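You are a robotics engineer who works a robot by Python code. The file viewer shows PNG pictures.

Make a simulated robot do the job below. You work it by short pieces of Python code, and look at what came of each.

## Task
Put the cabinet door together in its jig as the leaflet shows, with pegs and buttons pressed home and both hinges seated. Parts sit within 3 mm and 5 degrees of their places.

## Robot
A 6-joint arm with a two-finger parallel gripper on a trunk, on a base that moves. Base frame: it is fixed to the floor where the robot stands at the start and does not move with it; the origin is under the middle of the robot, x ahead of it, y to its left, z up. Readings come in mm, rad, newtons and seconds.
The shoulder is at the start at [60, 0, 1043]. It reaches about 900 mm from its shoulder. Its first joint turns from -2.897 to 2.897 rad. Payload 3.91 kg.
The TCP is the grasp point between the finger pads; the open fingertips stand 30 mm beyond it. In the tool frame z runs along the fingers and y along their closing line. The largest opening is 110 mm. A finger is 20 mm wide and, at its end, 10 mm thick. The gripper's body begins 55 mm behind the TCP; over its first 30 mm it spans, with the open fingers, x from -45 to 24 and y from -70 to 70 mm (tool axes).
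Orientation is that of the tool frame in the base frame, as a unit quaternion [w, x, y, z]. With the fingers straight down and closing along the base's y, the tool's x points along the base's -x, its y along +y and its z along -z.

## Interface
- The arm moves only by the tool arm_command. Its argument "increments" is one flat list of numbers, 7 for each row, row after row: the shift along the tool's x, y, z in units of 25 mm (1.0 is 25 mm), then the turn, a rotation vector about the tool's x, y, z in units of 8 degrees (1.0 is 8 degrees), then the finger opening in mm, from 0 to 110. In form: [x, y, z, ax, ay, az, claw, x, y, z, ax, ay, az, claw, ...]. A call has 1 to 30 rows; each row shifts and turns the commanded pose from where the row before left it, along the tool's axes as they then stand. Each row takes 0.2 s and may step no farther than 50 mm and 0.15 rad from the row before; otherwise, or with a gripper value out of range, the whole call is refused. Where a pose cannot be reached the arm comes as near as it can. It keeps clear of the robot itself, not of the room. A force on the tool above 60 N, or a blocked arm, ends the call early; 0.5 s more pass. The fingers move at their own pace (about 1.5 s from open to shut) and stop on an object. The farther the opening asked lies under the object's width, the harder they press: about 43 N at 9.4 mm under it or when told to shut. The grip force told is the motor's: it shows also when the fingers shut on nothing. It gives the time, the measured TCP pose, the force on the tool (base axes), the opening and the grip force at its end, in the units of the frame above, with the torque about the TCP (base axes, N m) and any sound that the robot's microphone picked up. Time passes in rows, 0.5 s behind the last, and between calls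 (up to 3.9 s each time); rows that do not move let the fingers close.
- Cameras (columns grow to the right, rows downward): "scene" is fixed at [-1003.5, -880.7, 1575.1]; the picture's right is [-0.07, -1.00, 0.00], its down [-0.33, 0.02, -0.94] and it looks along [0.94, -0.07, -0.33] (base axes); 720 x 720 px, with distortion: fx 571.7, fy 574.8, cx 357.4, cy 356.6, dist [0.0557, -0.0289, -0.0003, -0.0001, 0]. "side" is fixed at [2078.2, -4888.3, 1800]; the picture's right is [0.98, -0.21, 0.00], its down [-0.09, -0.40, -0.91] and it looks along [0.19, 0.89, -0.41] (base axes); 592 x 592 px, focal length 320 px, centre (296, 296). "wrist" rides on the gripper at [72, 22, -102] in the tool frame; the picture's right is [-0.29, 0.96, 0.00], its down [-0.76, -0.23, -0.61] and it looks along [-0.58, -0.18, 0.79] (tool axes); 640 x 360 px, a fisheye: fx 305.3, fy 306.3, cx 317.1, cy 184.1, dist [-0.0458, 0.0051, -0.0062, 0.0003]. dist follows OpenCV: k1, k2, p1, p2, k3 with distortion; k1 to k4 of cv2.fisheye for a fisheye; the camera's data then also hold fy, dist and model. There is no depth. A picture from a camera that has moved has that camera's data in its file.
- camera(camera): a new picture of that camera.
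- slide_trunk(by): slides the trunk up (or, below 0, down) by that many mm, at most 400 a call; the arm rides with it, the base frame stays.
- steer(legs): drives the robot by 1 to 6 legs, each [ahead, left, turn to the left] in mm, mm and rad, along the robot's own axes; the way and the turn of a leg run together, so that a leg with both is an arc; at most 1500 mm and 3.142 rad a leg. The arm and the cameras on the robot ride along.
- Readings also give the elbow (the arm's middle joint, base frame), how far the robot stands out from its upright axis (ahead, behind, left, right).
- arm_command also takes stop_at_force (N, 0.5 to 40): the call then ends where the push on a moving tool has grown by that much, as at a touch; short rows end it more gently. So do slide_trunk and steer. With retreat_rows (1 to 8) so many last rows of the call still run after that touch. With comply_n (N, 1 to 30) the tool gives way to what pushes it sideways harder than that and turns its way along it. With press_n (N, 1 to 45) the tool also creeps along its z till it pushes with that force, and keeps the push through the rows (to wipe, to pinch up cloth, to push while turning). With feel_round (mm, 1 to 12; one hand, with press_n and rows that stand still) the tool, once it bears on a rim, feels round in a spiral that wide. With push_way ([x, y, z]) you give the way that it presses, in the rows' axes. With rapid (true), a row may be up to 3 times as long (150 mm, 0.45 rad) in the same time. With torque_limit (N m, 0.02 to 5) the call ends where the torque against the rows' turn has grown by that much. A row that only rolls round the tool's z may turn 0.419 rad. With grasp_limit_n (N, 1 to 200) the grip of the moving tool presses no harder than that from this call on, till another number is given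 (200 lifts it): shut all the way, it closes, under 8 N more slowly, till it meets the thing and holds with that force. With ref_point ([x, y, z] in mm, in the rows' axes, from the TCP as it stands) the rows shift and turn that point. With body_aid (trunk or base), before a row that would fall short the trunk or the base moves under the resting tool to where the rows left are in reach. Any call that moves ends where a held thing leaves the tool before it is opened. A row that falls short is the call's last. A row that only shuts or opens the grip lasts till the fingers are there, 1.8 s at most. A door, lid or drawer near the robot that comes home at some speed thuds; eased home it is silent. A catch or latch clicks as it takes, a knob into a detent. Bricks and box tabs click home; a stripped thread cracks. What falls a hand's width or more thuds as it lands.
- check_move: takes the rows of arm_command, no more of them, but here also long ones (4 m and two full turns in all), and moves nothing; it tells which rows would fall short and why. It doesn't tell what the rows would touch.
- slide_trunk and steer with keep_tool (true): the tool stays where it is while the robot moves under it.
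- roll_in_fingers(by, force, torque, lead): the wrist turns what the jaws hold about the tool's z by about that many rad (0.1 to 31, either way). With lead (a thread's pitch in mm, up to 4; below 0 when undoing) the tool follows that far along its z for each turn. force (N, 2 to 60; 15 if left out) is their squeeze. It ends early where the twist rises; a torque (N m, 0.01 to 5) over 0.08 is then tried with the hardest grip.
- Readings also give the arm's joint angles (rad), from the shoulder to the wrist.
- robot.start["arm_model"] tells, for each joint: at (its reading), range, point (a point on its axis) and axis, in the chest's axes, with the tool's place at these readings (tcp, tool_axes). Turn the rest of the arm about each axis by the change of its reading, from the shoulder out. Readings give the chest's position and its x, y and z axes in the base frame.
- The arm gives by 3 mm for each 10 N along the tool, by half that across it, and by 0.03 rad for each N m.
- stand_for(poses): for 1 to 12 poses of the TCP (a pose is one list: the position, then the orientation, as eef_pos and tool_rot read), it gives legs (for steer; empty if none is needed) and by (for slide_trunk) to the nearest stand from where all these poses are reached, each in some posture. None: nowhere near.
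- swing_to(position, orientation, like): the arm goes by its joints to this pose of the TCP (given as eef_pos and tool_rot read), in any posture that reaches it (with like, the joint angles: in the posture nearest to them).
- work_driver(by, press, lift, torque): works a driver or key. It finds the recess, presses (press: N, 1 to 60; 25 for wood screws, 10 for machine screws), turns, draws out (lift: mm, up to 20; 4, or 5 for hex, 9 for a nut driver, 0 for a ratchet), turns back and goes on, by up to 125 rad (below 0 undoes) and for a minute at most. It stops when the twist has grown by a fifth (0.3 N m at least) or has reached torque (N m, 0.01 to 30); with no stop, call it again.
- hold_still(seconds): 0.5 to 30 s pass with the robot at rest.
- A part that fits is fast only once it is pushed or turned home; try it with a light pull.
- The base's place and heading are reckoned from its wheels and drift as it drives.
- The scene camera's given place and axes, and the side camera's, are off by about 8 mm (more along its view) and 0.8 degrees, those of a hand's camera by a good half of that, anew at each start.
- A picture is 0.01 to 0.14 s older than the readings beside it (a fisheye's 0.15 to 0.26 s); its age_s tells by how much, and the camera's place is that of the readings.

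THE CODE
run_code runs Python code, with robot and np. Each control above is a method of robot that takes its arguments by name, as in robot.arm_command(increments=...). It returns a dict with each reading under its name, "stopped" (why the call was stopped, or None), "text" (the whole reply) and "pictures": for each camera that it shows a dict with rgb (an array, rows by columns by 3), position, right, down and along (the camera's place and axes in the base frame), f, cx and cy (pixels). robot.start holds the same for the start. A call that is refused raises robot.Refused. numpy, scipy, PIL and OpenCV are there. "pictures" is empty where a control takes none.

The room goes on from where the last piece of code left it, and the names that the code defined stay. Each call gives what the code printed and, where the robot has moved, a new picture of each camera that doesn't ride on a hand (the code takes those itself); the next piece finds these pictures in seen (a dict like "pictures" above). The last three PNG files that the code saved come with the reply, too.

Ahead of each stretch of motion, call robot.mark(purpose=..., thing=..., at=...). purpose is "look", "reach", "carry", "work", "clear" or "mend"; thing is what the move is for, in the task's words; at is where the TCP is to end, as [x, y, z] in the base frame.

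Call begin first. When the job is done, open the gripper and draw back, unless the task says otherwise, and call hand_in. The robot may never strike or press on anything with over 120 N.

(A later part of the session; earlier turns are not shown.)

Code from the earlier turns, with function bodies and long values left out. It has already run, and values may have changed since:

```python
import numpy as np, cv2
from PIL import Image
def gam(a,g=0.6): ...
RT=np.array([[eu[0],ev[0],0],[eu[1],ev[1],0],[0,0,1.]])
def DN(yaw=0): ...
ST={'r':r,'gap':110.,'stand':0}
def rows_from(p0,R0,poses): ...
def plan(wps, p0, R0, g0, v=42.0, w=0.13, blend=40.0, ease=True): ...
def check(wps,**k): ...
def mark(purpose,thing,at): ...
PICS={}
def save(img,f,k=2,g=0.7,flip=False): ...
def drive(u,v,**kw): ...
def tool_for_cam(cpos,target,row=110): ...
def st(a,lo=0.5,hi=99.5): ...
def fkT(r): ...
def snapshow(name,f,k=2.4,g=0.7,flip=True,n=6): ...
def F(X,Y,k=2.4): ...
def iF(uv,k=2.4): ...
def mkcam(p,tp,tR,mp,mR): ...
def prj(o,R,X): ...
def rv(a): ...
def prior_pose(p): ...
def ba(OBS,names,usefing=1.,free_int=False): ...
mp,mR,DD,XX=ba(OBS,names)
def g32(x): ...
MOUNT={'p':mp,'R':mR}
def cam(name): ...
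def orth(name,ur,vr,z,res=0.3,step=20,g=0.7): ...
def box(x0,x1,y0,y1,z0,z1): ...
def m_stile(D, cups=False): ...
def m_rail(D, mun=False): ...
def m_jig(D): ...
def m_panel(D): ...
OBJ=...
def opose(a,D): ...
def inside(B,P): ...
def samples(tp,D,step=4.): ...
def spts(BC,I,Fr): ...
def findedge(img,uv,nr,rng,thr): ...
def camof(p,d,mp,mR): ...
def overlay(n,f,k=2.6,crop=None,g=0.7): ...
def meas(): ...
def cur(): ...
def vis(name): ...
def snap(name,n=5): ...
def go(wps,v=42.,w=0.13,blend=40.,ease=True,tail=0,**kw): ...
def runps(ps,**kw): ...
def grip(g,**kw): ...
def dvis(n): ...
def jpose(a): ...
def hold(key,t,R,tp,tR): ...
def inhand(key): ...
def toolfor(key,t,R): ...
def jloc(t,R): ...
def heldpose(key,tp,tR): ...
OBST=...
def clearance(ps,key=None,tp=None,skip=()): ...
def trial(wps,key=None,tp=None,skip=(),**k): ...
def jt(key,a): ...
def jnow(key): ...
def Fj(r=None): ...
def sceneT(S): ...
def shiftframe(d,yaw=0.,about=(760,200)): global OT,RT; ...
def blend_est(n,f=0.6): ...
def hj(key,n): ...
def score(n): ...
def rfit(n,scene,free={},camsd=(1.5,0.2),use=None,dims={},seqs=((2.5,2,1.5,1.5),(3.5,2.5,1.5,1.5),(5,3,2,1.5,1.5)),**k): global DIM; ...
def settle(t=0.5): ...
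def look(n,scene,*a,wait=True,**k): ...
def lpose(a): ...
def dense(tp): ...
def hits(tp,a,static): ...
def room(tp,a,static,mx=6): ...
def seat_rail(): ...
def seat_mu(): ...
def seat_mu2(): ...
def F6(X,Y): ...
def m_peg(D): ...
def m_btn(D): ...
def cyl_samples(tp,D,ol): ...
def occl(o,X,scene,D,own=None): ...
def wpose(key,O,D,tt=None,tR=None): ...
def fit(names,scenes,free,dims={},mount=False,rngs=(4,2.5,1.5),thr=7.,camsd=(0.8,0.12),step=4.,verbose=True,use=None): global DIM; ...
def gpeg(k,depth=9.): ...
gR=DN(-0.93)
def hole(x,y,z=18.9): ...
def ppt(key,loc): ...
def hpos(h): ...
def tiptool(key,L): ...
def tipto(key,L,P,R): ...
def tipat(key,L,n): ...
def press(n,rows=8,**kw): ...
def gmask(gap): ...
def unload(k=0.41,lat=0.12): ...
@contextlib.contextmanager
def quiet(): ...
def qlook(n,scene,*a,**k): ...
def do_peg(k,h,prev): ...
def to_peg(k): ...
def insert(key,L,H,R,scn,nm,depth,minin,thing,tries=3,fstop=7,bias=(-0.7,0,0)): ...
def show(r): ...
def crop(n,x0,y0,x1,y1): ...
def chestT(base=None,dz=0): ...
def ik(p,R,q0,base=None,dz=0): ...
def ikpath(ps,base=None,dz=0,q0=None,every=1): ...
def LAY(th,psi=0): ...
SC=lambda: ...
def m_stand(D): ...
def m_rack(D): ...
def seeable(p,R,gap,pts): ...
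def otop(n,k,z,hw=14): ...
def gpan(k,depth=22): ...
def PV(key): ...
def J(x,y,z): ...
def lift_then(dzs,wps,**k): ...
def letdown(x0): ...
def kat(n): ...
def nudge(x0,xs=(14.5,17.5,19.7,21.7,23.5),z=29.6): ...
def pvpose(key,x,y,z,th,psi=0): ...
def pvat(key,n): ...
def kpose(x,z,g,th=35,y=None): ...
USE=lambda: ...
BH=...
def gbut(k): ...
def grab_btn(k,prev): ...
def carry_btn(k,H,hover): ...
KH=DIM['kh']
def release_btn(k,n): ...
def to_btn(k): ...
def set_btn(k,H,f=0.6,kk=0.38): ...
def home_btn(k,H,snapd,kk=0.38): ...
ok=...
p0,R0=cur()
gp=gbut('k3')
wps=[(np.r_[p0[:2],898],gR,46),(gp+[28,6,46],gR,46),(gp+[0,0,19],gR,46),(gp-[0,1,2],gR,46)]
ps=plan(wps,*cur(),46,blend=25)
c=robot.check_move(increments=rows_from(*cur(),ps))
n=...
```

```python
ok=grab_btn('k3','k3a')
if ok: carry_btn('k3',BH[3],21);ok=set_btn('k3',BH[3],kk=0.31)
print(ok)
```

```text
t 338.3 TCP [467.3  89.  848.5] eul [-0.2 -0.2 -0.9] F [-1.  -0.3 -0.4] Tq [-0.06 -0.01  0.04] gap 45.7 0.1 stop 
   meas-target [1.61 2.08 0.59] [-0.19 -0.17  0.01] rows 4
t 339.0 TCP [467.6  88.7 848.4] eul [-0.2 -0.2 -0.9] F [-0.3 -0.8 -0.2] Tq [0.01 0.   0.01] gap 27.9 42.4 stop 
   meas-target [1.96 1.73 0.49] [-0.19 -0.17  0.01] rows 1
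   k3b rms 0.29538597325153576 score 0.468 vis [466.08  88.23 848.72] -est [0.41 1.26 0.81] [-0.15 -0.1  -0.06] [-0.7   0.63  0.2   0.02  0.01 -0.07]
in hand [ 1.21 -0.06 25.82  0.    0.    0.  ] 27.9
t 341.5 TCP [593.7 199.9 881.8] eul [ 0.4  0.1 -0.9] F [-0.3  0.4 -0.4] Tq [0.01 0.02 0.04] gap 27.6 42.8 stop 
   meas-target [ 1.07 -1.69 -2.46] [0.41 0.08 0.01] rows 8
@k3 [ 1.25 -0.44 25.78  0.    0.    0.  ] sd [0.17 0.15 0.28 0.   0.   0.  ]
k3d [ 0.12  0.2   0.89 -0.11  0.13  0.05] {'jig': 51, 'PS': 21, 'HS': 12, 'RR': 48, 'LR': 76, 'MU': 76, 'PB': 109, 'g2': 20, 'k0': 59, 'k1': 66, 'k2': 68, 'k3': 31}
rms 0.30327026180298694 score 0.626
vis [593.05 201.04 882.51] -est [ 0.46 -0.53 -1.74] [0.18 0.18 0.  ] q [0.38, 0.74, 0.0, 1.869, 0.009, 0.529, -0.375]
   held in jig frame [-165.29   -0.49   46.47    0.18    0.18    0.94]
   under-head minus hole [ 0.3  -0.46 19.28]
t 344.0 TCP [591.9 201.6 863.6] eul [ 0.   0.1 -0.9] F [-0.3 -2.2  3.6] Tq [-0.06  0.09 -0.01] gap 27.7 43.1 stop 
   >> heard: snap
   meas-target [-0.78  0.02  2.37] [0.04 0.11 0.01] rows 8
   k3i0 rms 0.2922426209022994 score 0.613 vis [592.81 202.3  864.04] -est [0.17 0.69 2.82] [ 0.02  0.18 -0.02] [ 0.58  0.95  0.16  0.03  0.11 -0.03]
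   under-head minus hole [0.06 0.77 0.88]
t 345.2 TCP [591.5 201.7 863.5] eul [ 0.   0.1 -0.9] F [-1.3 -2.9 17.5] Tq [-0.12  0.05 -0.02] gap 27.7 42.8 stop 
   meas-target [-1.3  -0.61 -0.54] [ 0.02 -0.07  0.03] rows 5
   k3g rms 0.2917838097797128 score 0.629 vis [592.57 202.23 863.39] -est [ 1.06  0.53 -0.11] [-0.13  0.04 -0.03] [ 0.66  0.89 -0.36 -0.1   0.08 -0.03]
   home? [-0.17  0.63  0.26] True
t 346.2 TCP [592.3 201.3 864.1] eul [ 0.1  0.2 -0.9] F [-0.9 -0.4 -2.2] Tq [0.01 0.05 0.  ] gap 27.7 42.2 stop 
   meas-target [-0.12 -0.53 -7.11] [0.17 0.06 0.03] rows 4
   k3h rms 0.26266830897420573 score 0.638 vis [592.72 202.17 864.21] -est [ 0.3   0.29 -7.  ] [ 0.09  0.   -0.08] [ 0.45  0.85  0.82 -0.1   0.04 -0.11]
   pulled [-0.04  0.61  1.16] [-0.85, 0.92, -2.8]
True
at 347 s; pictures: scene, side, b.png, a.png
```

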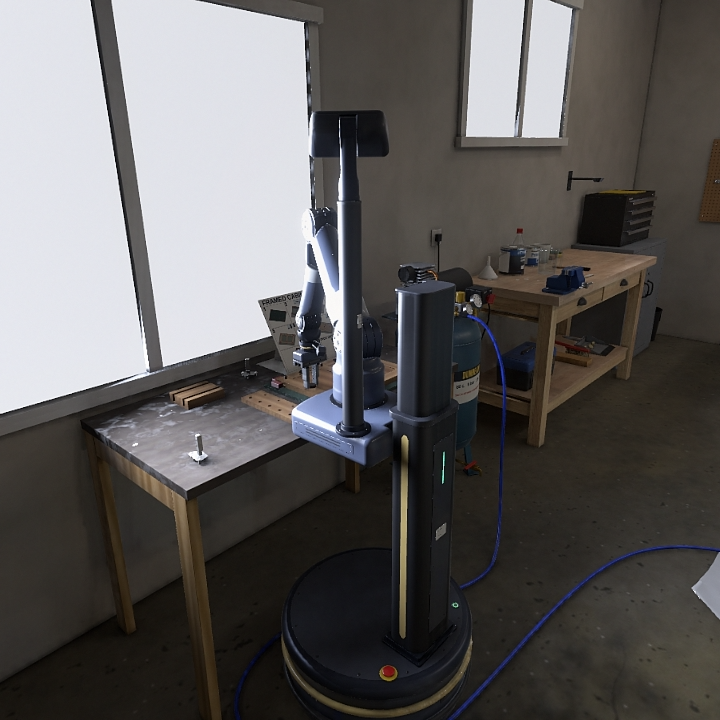

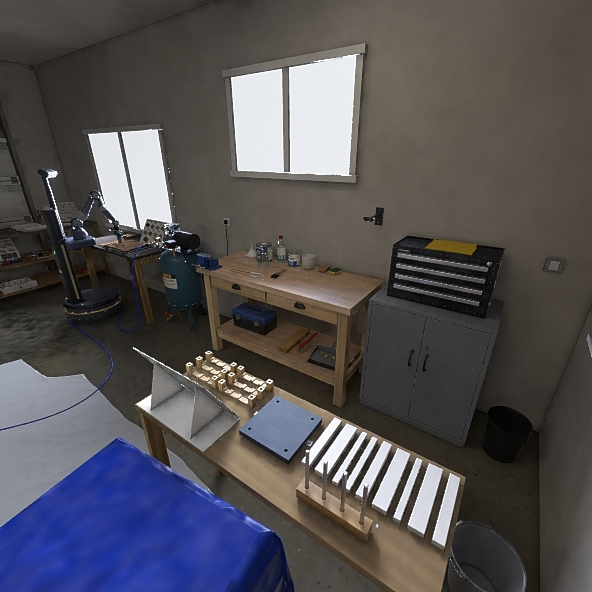

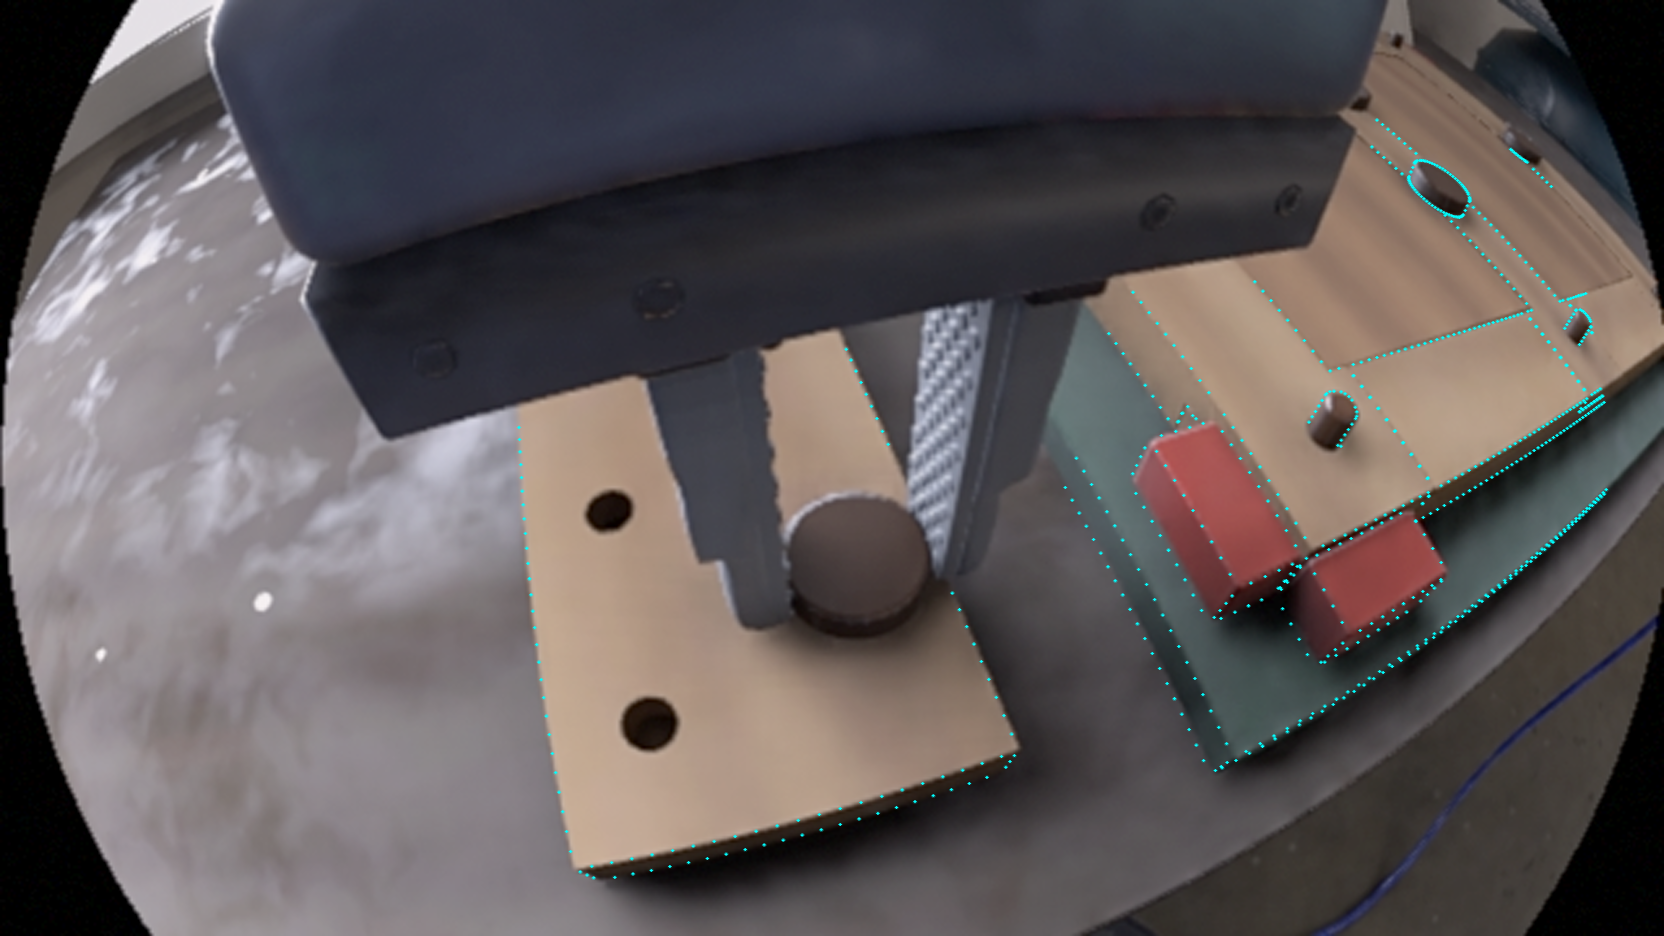

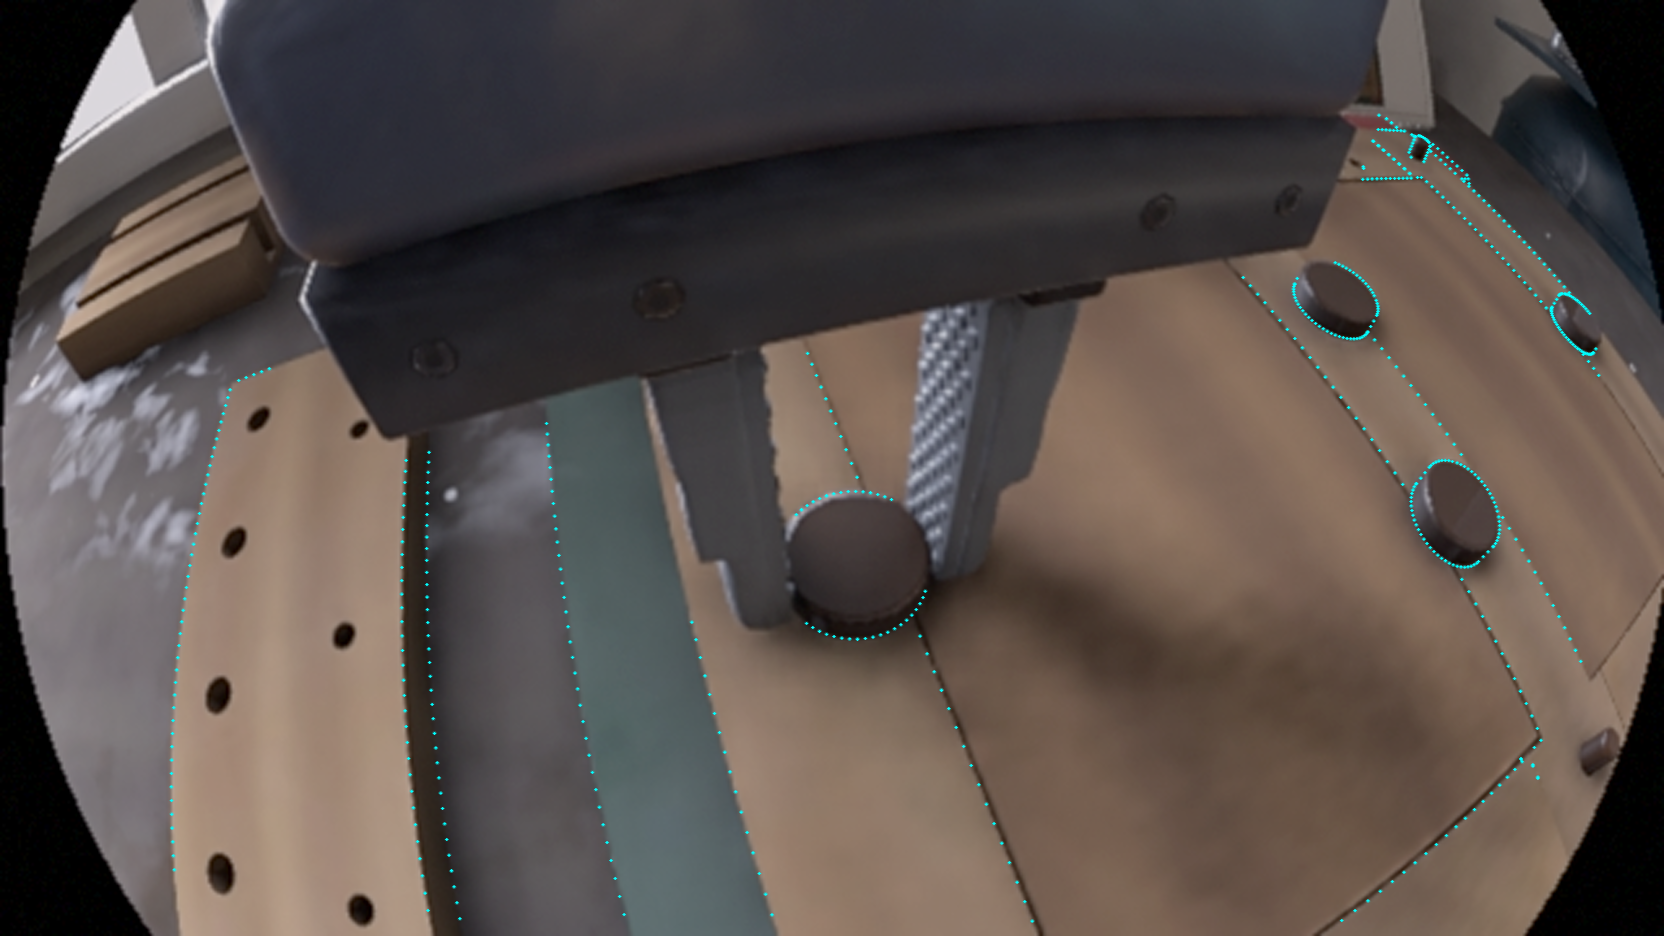

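```python
def persp(n,X,half=55,px=480,g=0.65):
    c=cam(n);o=np.array(c['position']);_,R,_,_=camof(PICS[n],DD[n],MOUNT['p'],MOUNT['R'])
    d=np.array(X,float)-o;D=np.linalg.norm(d);d/=D;r=np.cross(d,[0,0,1]);r/=np.linalg.norm(r);up=np.cross(r,d)
    s=np.linspace(-half,half,px);A,B=np.meshgrid(s,-s);P=np.array(X,float)+A[...,None]*r+B[...,None]*up
    uv=prj(o,R,P.reshape(-1,3)).reshape(px,px,2).astype(np.float32)
    im=cv2.remap(gam(PICS[n]['rgb'],g),uv[...,0],uv[...,1],cv2.INTER_CUBIC)
    im=np.ascontiguousarray(im);cv2.putText(im,'%s az%.0f el%.0f d%.0f'%(n,np.degrees(np.arctan2(-d[1],-d[0])),np.degrees(np.arcsin(-d[2])),D),(5,18),0,0.55,(255,255,0),1)
    PV_[n]=(np.array(X,float),r,up,half,px,o);return im
PV_={}
def sheet(ims,f,w=3):
    while len(ims)%w: ims.append(np.zeros_like(ims[0]))
    Image.fromarray(np.concatenate([np.concatenate(ims[i:i+w],1) for i in range(0,len(ims),w)],0)).save(f)
sheet([persp(n,(90,105,835)) for n in('q0','q1','q2','q3','q8','m2')],'a.png')
sheet([persp(n,(565,515,835)) for n in('leaf1','k0d','g1d','g1g','st1','ps1')],'b.png')
im=np.concatenate([cv2.resize(gam(a_,0.6),(720,720),interpolation=cv2.INTER_CUBIC) for a_ in (lambda a:(a[425:473,175:223],a[347:387,229:269]))(np.mean([robot.camera(camera='scene')['pictures']['scene']['rgb'].astype(float) for _ in range(12)],0).astype(np.uint8))],1);Image.fromarray(im).save('c.png')
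```

```text
at 347 s; pictures: a.png, b.png, c.png
```

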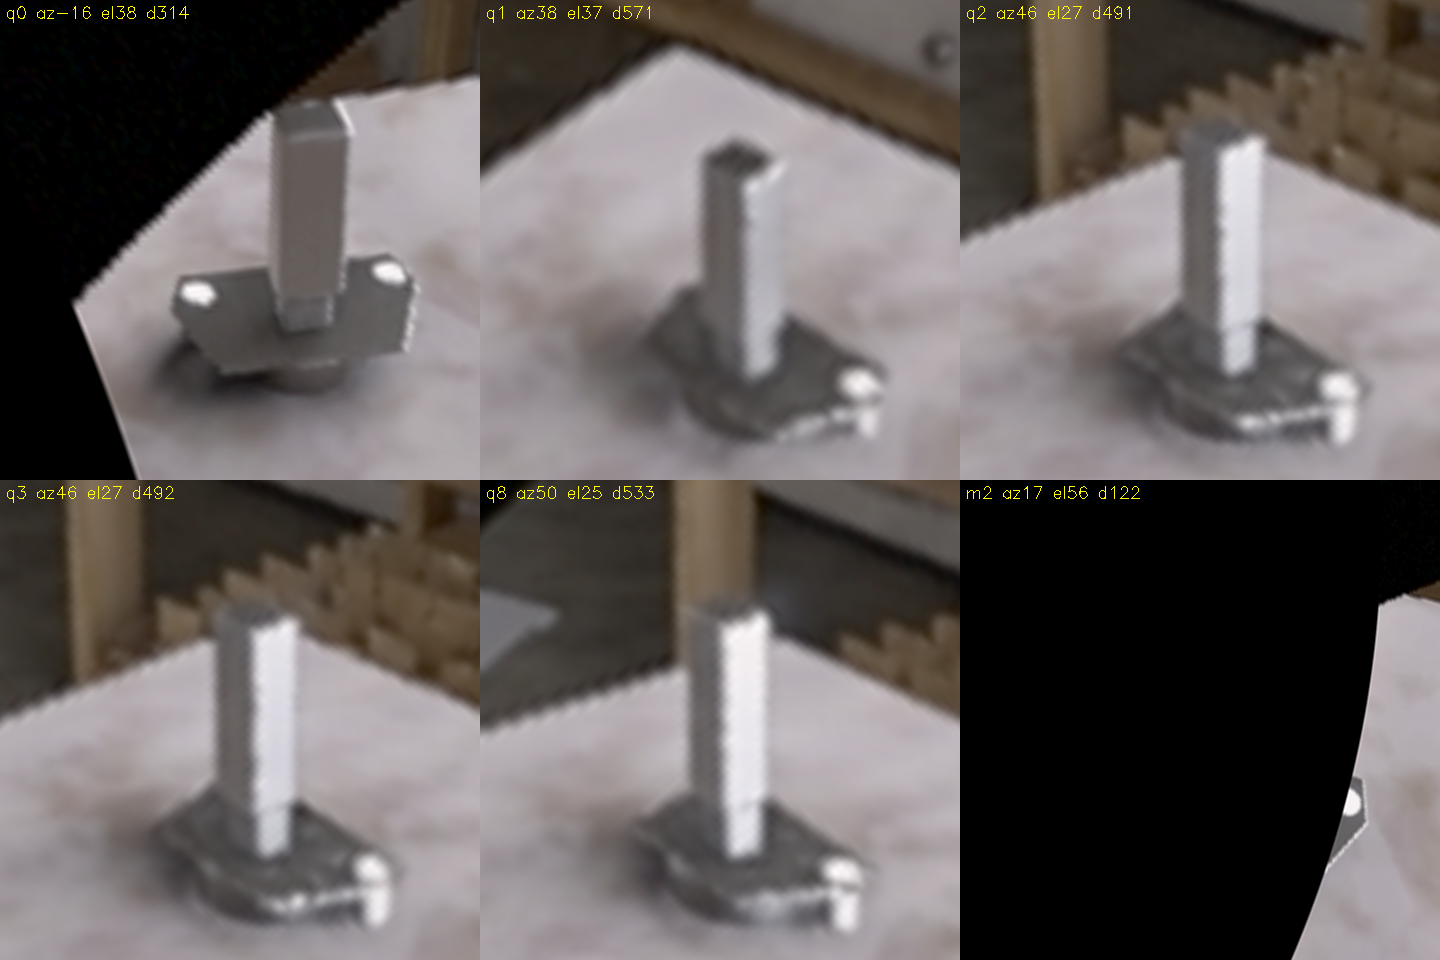

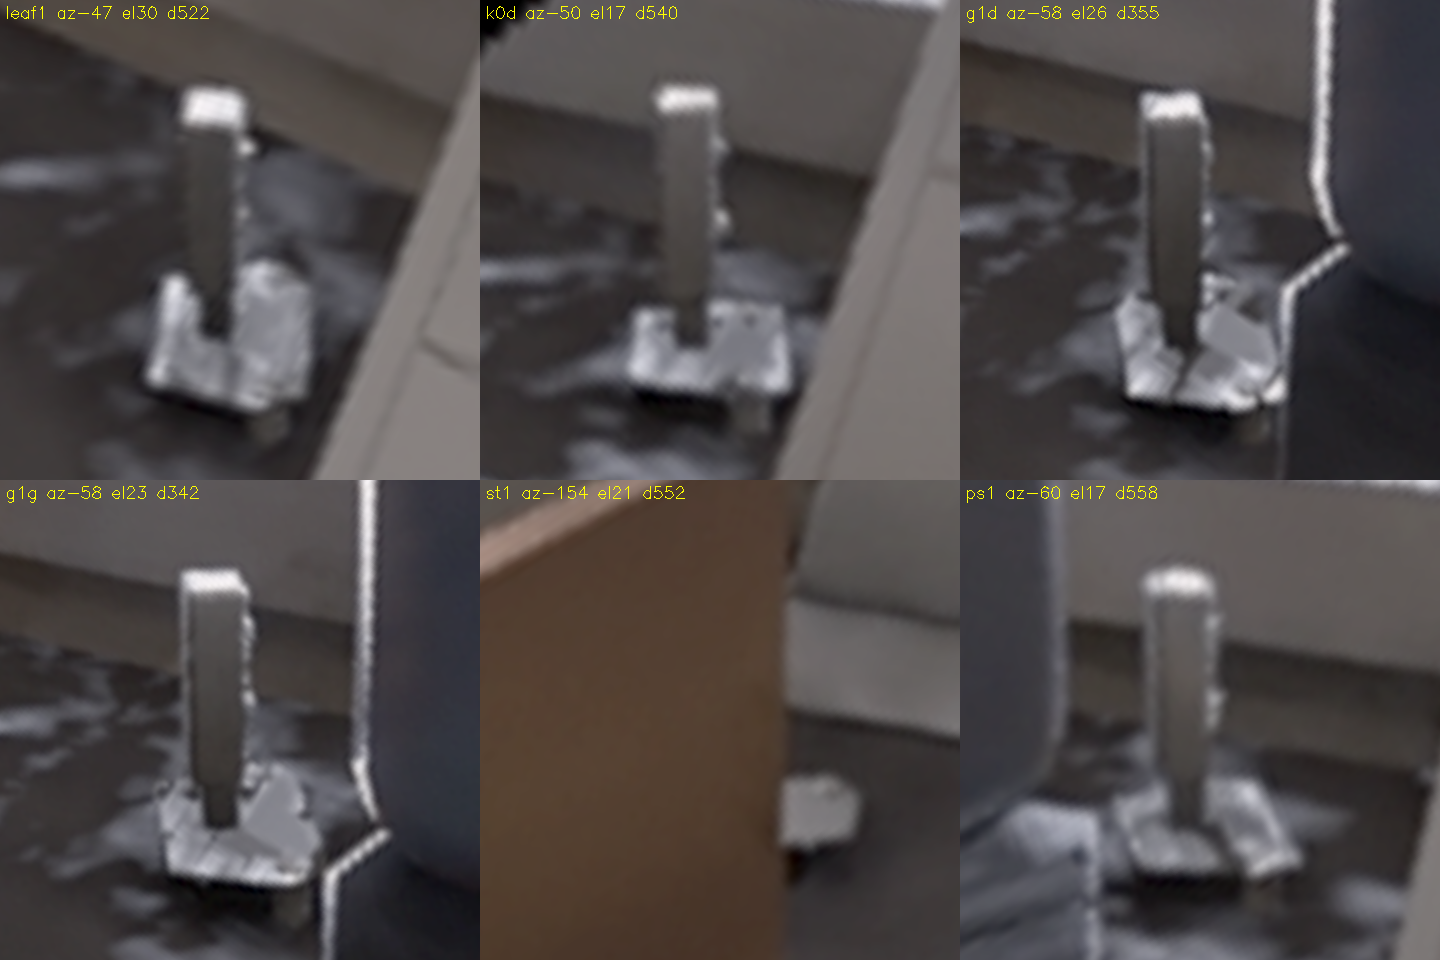

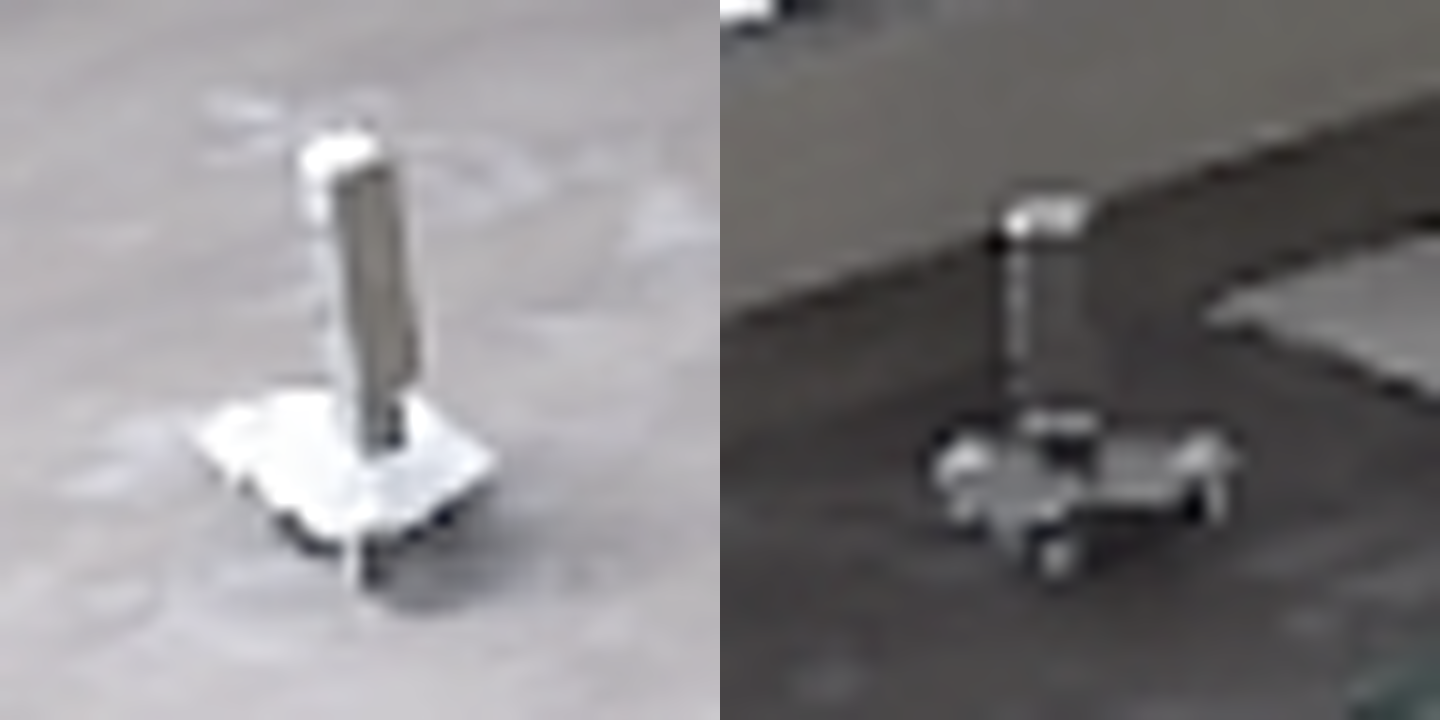

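```python
def pray(n,X,x,y,half=55,px=480):
    o=np.array(cam(n)['position']);X=np.array(X,float);d=X-o;d/=np.linalg.norm(d);r=np.cross(d,[0,0,1]);r/=np.linalg.norm(r);up=np.cross(r,d)
    P=X+(x/(px-1)*2-1)*half*r-(y/(px-1)*2-1)*half*up;e=P-o;return o,e/np.linalg.norm(e)
def tri2(L):
    A=np.zeros((3,3));b=np.zeros(3)
    for o,d in L: M=np.eye(3)-np.outer(d,d);A+=M;b+=M@o
    X=np.linalg.solve(A,b);return X,[round(float(np.linalg.norm(np.cross(X-o,d))),2) for o,d in L]
def pz(ray,z): o,d=ray;return o+d*(z-o[2])/d[2]
A_=(90,105,835);B_=(565,515,835)
print('A top',tri2([pray('q0',A_,311,119),pray('q1',A_,740-480,160),pray('q2',A_,1222-960,133),pray('q8',A_,730-480,610-480)]))
print('A screw+v',tri2([pray('q0',A_,388,271),pray('q1',A_,857-480,383),pray('q2',A_,1338-960,386),pray('q8',A_,840-480,871-480)]))
for z in(813,814,815): print(z,pz(pray('q0',A_,197,293),z),pz(pray('q0',A_,388,271),z))
print('plate',[np.round(pz(pray('q0',A_,*p),812.4),1) for p in[(180,277),(172,308),(224,376),(407,349),(414,275),(391,255)]])
print('arm top',[np.round(pz(pray('q0',A_,*p),873),1) for p in[(272,108),(285,139),(349,132),(337,101)]])
print('B top',tri2([pray('leaf1',B_,214,105),pray('k0d',B_,686-480,98),pray('g1d',B_,1172-960,106),pray('g1g',B_,212,581-480),pray('ps1',B_,1180-960,580-480)]))
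for z in(868,873,878): print(z,pz(pray('g1d',B_,1172-960,106),z),pz(pray('leaf1',B_,214,105),z))
print('B plate leaf1',[np.round(pz(pray('leaf1',B_,*p),812.4),1) for p in[(146,382),(165,277),(262,260),(308,282),(305,398),(268,408)]])
print('B plate g1g',[np.round(pz(pray('g1g',B_,p[0],p[1]-480),812.4),1) for p in[(168,872),(160,795),(275,765),(303,790),(325,865),(300,886)]])
Image.fromarray(np.concatenate([np.array(orth(n,(520,610),(470,560),812.4,res=0.18,step=10,g=0.6)) for n in('leaf1','g1d','mid2')],1)).save('a.png')
Image.fromarray(np.array(orth('q0',(45,135),(60,150),812.4,res=0.1,step=10,g=0.6))).save('b.png')
```

```text
A top (array([ 97.99, 118.62, 868.84]), [1.4, 1.56, 1.06, 0.5])
A screw+v (array([ 87.13, 144.54, 811.74]), [1.75, 1.72, 1.28, 0.92])
813 [ 80.56  97.   813.  ] [ 85.93 144.66 813.  ]
814 [ 81.69  96.72 814.  ] [ 87.03 144.16 814.  ]
815 [ 82.82  96.43 815.  ] [ 88.14 143.65 815.  ]
plate [array([ 72.8,  94.7, 812.4]), array([ 83.5,  90. , 812.4]), array([109.6,  95.5, 812.4]), array([113.1, 138.8, 812.4]), array([ 88.5, 150.6, 812.4]), array([ 79.6, 148. , 812.4])]
arm top [array([ 95.2, 110.6, 873. ]), array([107. , 109.6, 873. ]), array([108.3, 123. , 873. ]), array([ 96.5, 124.6, 873. ])]
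B top (array([560.99, 510.35, 868.79]), [1.08, 1.49, 0.32, 0.18, 1.47])
868 [560.17 511.32 868.  ] [558.73 513.34 868.  ]
873 [567.22 500.63 873.  ] [565.59 506.26 873.  ]
878 [574.27 489.94 878.  ] [572.46 499.17 878.  ]
B plate leaf1 [array([566.8, 482.4, 812.4]), array([537.7, 517.6, 812.4]), array([549.3, 539.7, 812.4]), array([564.4, 539.7, 812.4]), array([597.1, 502.3, 812.4]), array([593.8, 493.7, 812.4])]
B plate g1g [array([568.8, 480.2, 812.4]), array([545.1, 510.8, 812.4]), array([559.4, 540.4, 812.4]), array([572.7, 531.6, 812.4]), array([595.8, 501.2, 812.4]), array([596. , 490.2, 812.4])]
at 347 s; pictures: a.png, b.png
```

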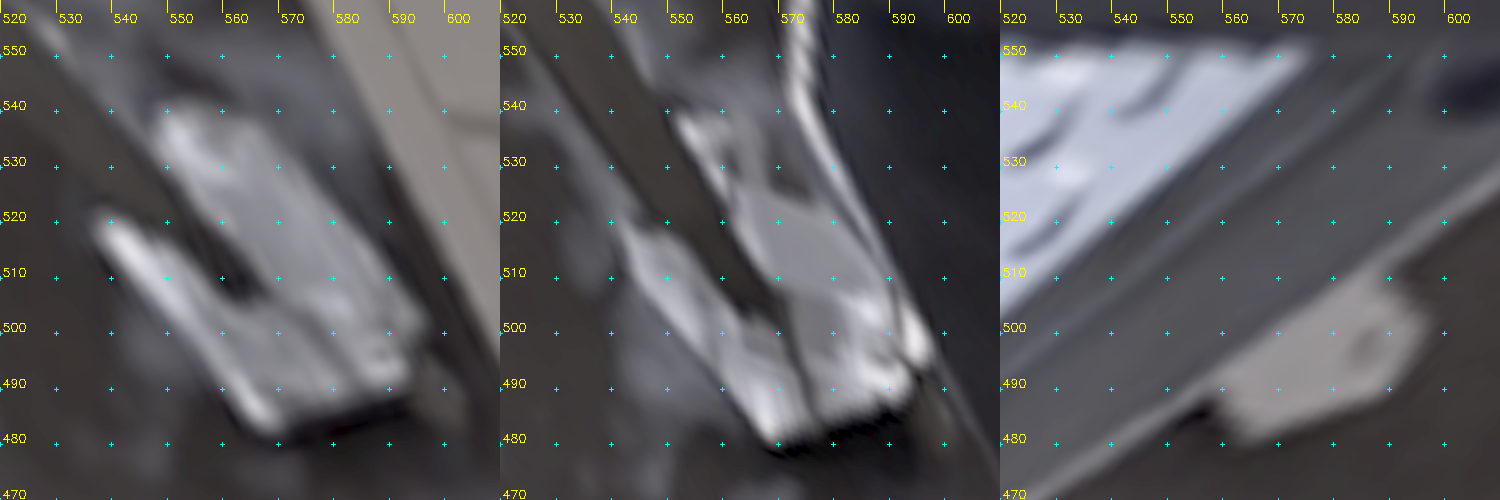

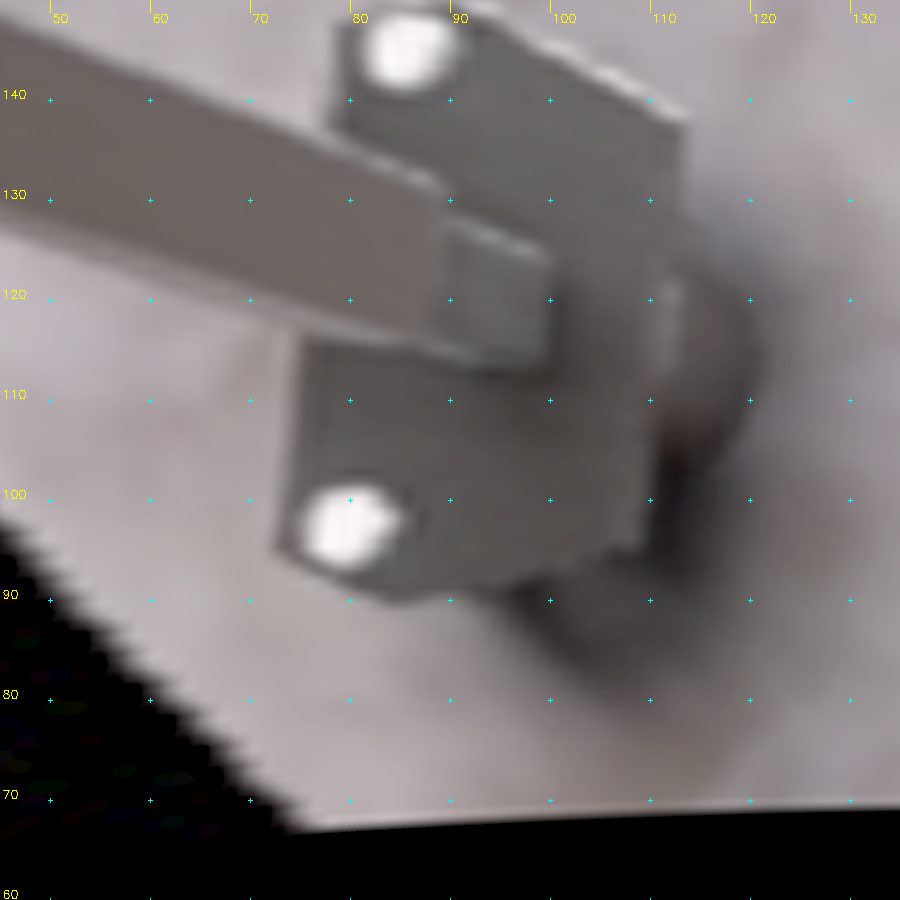

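```python
def hb(x0,x1,y0,y1,z0,z1,s=12):
    g=[np.linspace(a,b,max(2,int((b-a)/s)+1)) for a,b in((x0,x1),(y0,y1),(z0,z1))];return np.array(np.meshgrid(*g)).reshape(3,-1).T
HP=np.r_[hb(-45,24,-72,72,-140,-55),hb(24,95,0,45,-135,-88),hb(-48,48,-48,48,-250,-140)]
def leafd(ps):
    e1=np.array([np.cos(np.radians(-1.2)),np.sin(np.radians(-1.2)),0]);e2=np.array([0.01,0.5,0.866]);out=[]
    for p,R,g in ps:
        q=p+HP@R.T-np.array([660,396,800.]);out.append(int(np.linalg.norm(q-np.clip(q@e1,0,430)[:,None]*e1-np.clip(q@e2,0,305)[:,None]*e2,axis=1).min()))
    return out
# leaflet's left edge against the model, in two views
ims=[]
for n in('k0d','mid2'):
    o,R,_,_=camof(PICS[n],DD[n],MOUNT['p'],MOUNT['R']);im=cv2.resize(gam(PICS[n]['rgb'],0.7)[::-1,::-1].copy(),None,fx=2,fy=2)
    for a in iF(prj(o,R,np.array([660,396,800.])+np.linspace(0,305,20)[:,None]*np.array([0.01,0.5,0.866])),2): cv2.circle(im,(int(a[0]),int(a[1])),2,(255,0,0),-1)
    ims.append(im[:500,:500] if n=='k0d' else im[:500,-500:])
Image.fromarray(np.concatenate(ims,1)).save('a.png')
ST['est']=vis('k3h');p0,R0=cur()
YB=129.6;aB=np.array([561,510.3,846.5]);xB=DN(YB)[:,0]
wps=[(p0+[-3,6,46],DN(2),46),((522,385,912),DN(88),46),(aB-xB*42+[0,0,34],DN(YB),46),(aB+[0,0,22],DN(YB),46)]
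ps=plan(wps,*cur(),46,w=0.14,blend=30);clearance(ps);print(leafd(ps),leafd([(aB,DN(YB),0)]));ikpath(ps,every=3);print(robot.check_move(increments=rows_from(*cur(),ps))['text'])
```

```text
clearance {'hingeA': (370, 7), 'hingeB': (0, 15), 'pegs': (60, 11), 'rack': (110, 16), 'frame': (16, 0), 'sill': (56, 18), 'window': (54, 18), 'chest': (134, 0), 'armbase': (175, 0), 'leaflet': (17, 17)}
[196, 190, 172, 154, 141, 132, 130, 124, 113, 107, 107, 112, 98, 73, 54, 42, 29, 15, 15] [25]
0 [591. 205. 887.] [ 0.37  0.73  1.85  0.    0.56 -0.39] err 0.0 dq 0.07 wrist [ 591.  205. 1092.] elbow [ 535.   64. 1393.]
3 [574. 250. 911.] [ 0.29  0.72  1.73  0.    0.69 -0.69] err 0.0 dq 0.11 wrist [ 574.  250. 1116.] elbow [ 518.   68. 1394.]
6 [555. 299. 911.] [ 0.22  0.8   1.58  0.    0.77 -1.03] err 0.0 dq 0.12 wrist [ 555.  299. 1116.] elbow [ 507.   92. 1378.]
9 [536. 348. 912.] [ 0.16  0.88  1.4   0.    0.86 -1.39] err 0.0 dq 0.12 wrist [ 536.  348. 1117.] elbow [ 497.  116. 1358.]
12 [524. 400. 907.] [ 0.12  0.98  1.19  0.    0.96 -1.77] err 0.0 dq 0.13 wrist [ 524.  400. 1112.] elbow [ 490.  143. 1328.]
15 [527. 456. 889.] [ 0.12  1.15  0.91  0.    1.08 -2.19] err 0.0 dq 0.14 wrist [ 527.  456. 1094.] elbow [ 492.  176. 1279.]
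18 [561. 510. 868.] [ 0.16  1.36  0.52  0.    1.26 -2.43] err 0.0 dq 0.11 wrist [ 561.  510. 1073.] elbow [ 510.  204. 1206.]
every row is in reach
at 347 s; pictures: scene, side, a.png
```

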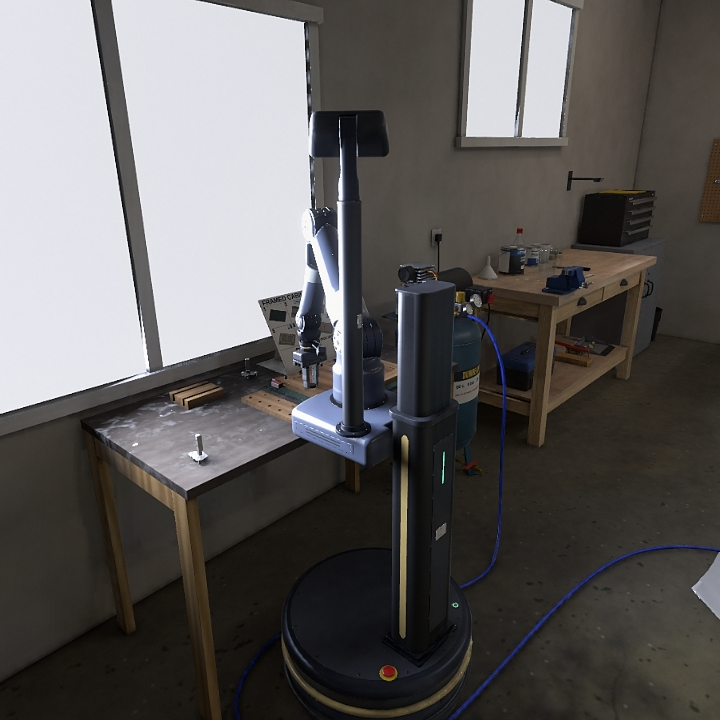

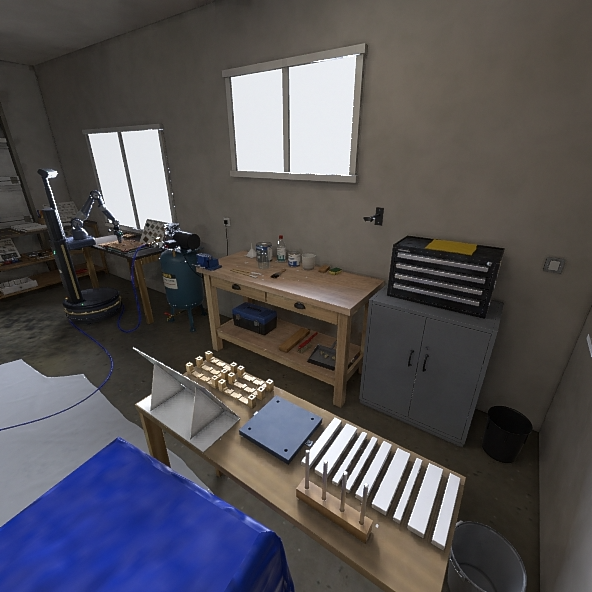

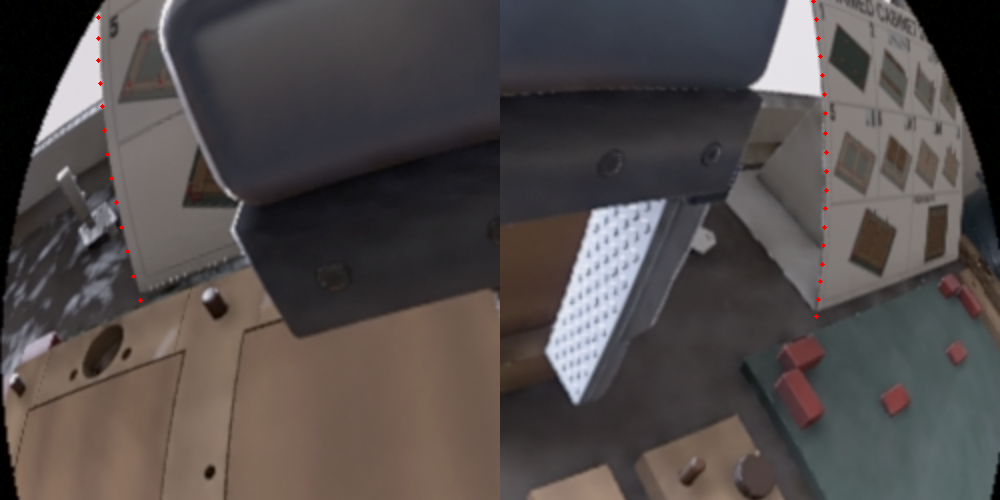

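```python
OBST.pop('hingeB');YB=39.6;RB=DN(YB)
p0,R0=cur()
wps=[(p0+[-2,8,50],DN(1),46),(aB+[-6,-34,84],RB,40),(aB+[0,-1,64],RB,40)]
pre=[(p0+[0,0,9],R0,46)];ps=pre+plan(wps,pre[0][0],R0,46,blend=28)+[(aB+[0,0,d],RB,40) for d in(44,28,20)]
clearance(ps);print(leafd(ps),leafd([(aB,RB,0)]));c=robot.check_move(increments=rows_from(*cur(),ps));print(c['text'])
if min(leafd(ps))>24 and 'every row' in c['text']:
    release_btn('k3','k3h');mark('reach','a hinge',aB);runps(ps)
    settle();snap('hb0');save(PICS['hb0']['rgb'],'a.png',2.6,flip=True,g=0.6);print(meas(),fkT(ST['r'])[0])
```

```text
clearance {'hingeA': (390, 0), 'pegs': (70, 0), 'rack': (124, 13), 'frame': (2, 0), 'sill': (49, 13), 'window': (44, 11), 'chest': (128, 0), 'armbase': (173, 0), 'leaflet': (33, 10)}
[193, 199, 183, 147, 113, 82, 62, 52, 36, 33, 31, 31, 34, 35] [33]
every row is in reach
t 347.7 TCP [593.4 201.2 863. ] eul [ 0.1  0.1 -0.9] F [0.6 0.3 0.9] Tq [ 0.01 -0.01 -0.02] gap 46.5 0.2 stop 
   meas-target [ 0.71 -0.95 -1.21] [ 0.14 -0.09  0.11] rows 2
t 350.9 TCP [561.1 509.4 866.2] eul [-0.   0.2 39.7] F [-0.8 -0.2 -0.2] Tq [-0.01 -0.02  0.02] gap 40.6 0.0 stop 
   meas-target [ 0.15 -0.92 -0.3 ] [-0.11  0.12  0.05] rows 14
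(array([561.15, 509.24, 866.3 ]), array([[ 0.64, -0.77,  0.  ],
       [-0.77, -0.64,  0.  ],
       [ 0.  ,  0.  , -1.  ]])) [559.42 509.94 866.  ]
at 351 s; pictures: scene, side, a.png
```

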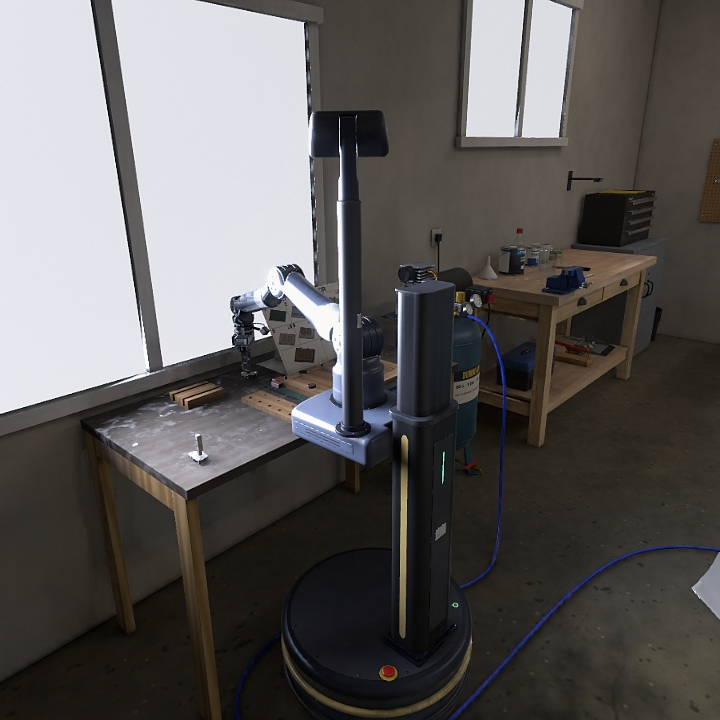

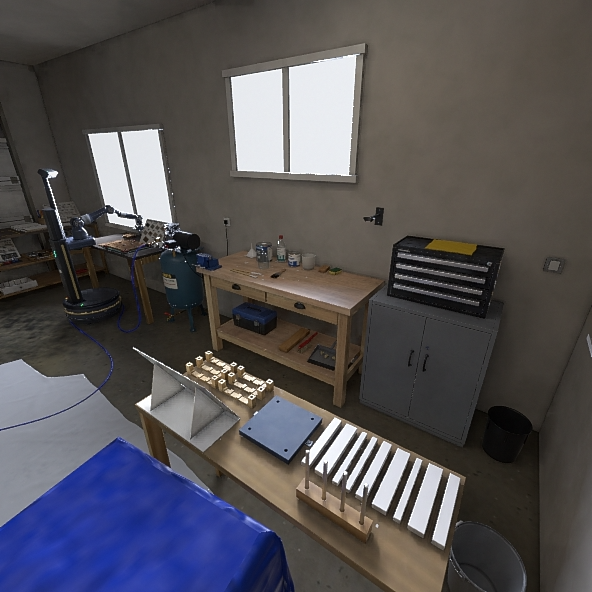

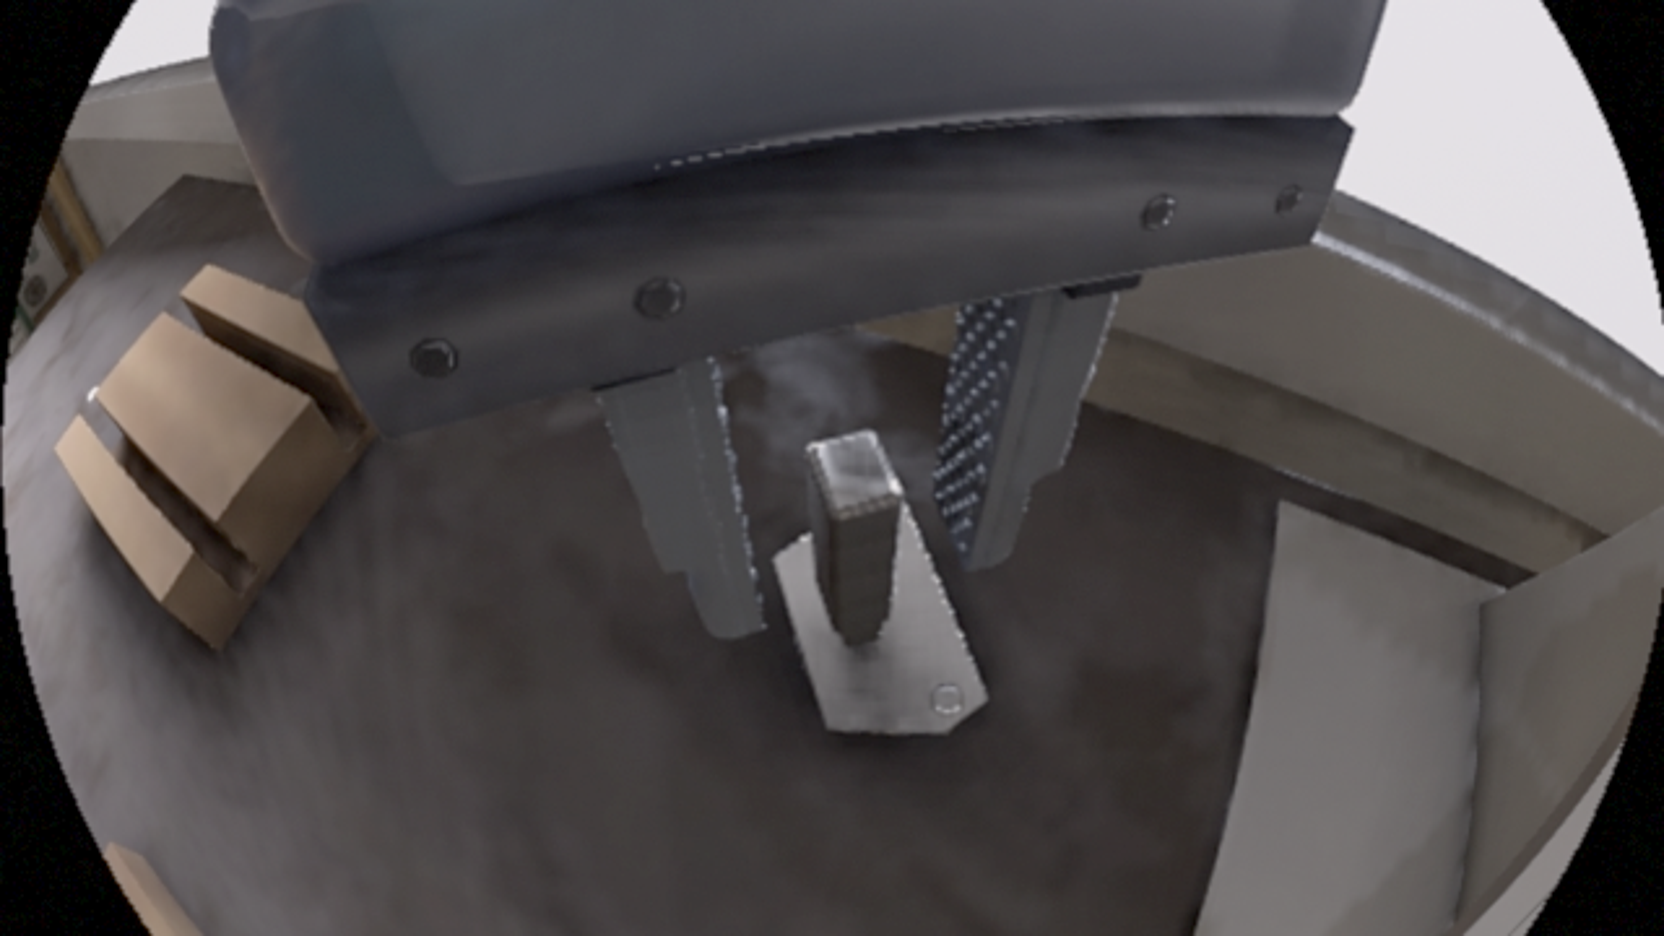

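```python
fit(['hb0'],{'hb0':{'RK':'RK','PB':'PB'}},{},camsd=(1.2,0.12),rngs=(3,2,1.5));dvis('hb0')
def tortho(n,z,xr=(-40,40),yr=(-35,35),res=0.1,g=0.6,step=5):
    # picture: right = tool -y, down = tool +x
    ys=np.arange(-yr[1],-yr[0],res)+res/2;xs=np.arange(xr[0],xr[1],res)+res/2;A,B=np.meshgrid(ys,xs);P=np.c_[B.ravel(),-A.ravel(),np.full(A.size,z)]
    uv=prj(MOUNT['p'],MOUNT['R'],P).reshape(*A.shape,2).astype(np.float32);im=np.ascontiguousarray(cv2.remap(gam(PICS[n]['rgb'],g),uv[...,0],uv[...,1],cv2.INTER_CUBIC))
    for x in range(xr[0],xr[1]+1,step):
        for y in range(yr[0],yr[1]+1,step): cv2.circle(im,(int((-y+yr[1])/res),int((x-xr[0])/res)),1,(0,255,255),-1)
        cv2.putText(im,str(x),(2,int((x-xr[0])/res)+4),0,0.4,(255,255,0),1)
    for y in range(yr[0],yr[1]+1,step): cv2.putText(im,str(y),(int((-y+yr[1])/res)-8,12),0,0.4,(255,255,0),1)
    return im
zt=vis('hb0')[0][2]
Image.fromarray(np.concatenate([tortho('hb0',zt-812.2),tortho('hb0',zt-868.8,(-20,20),(-17,18),0.05)],1)).save('a.png');print(zt)
```

```text
hb0 [ 1.17  0.36  0.56  0.    0.06 -0.01] {'RK': 220}
rms 0.33326625934033477
vis [561.55 509.55 867.19] -est [ 0.55 -0.75  0.69] [-0.04  0.09  0.1 ] q [0.157, 1.363, 0.0, 0.529, 0.002, 1.25, -0.857]
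867.1913386554317
at 351 s; pictures: a.png
```

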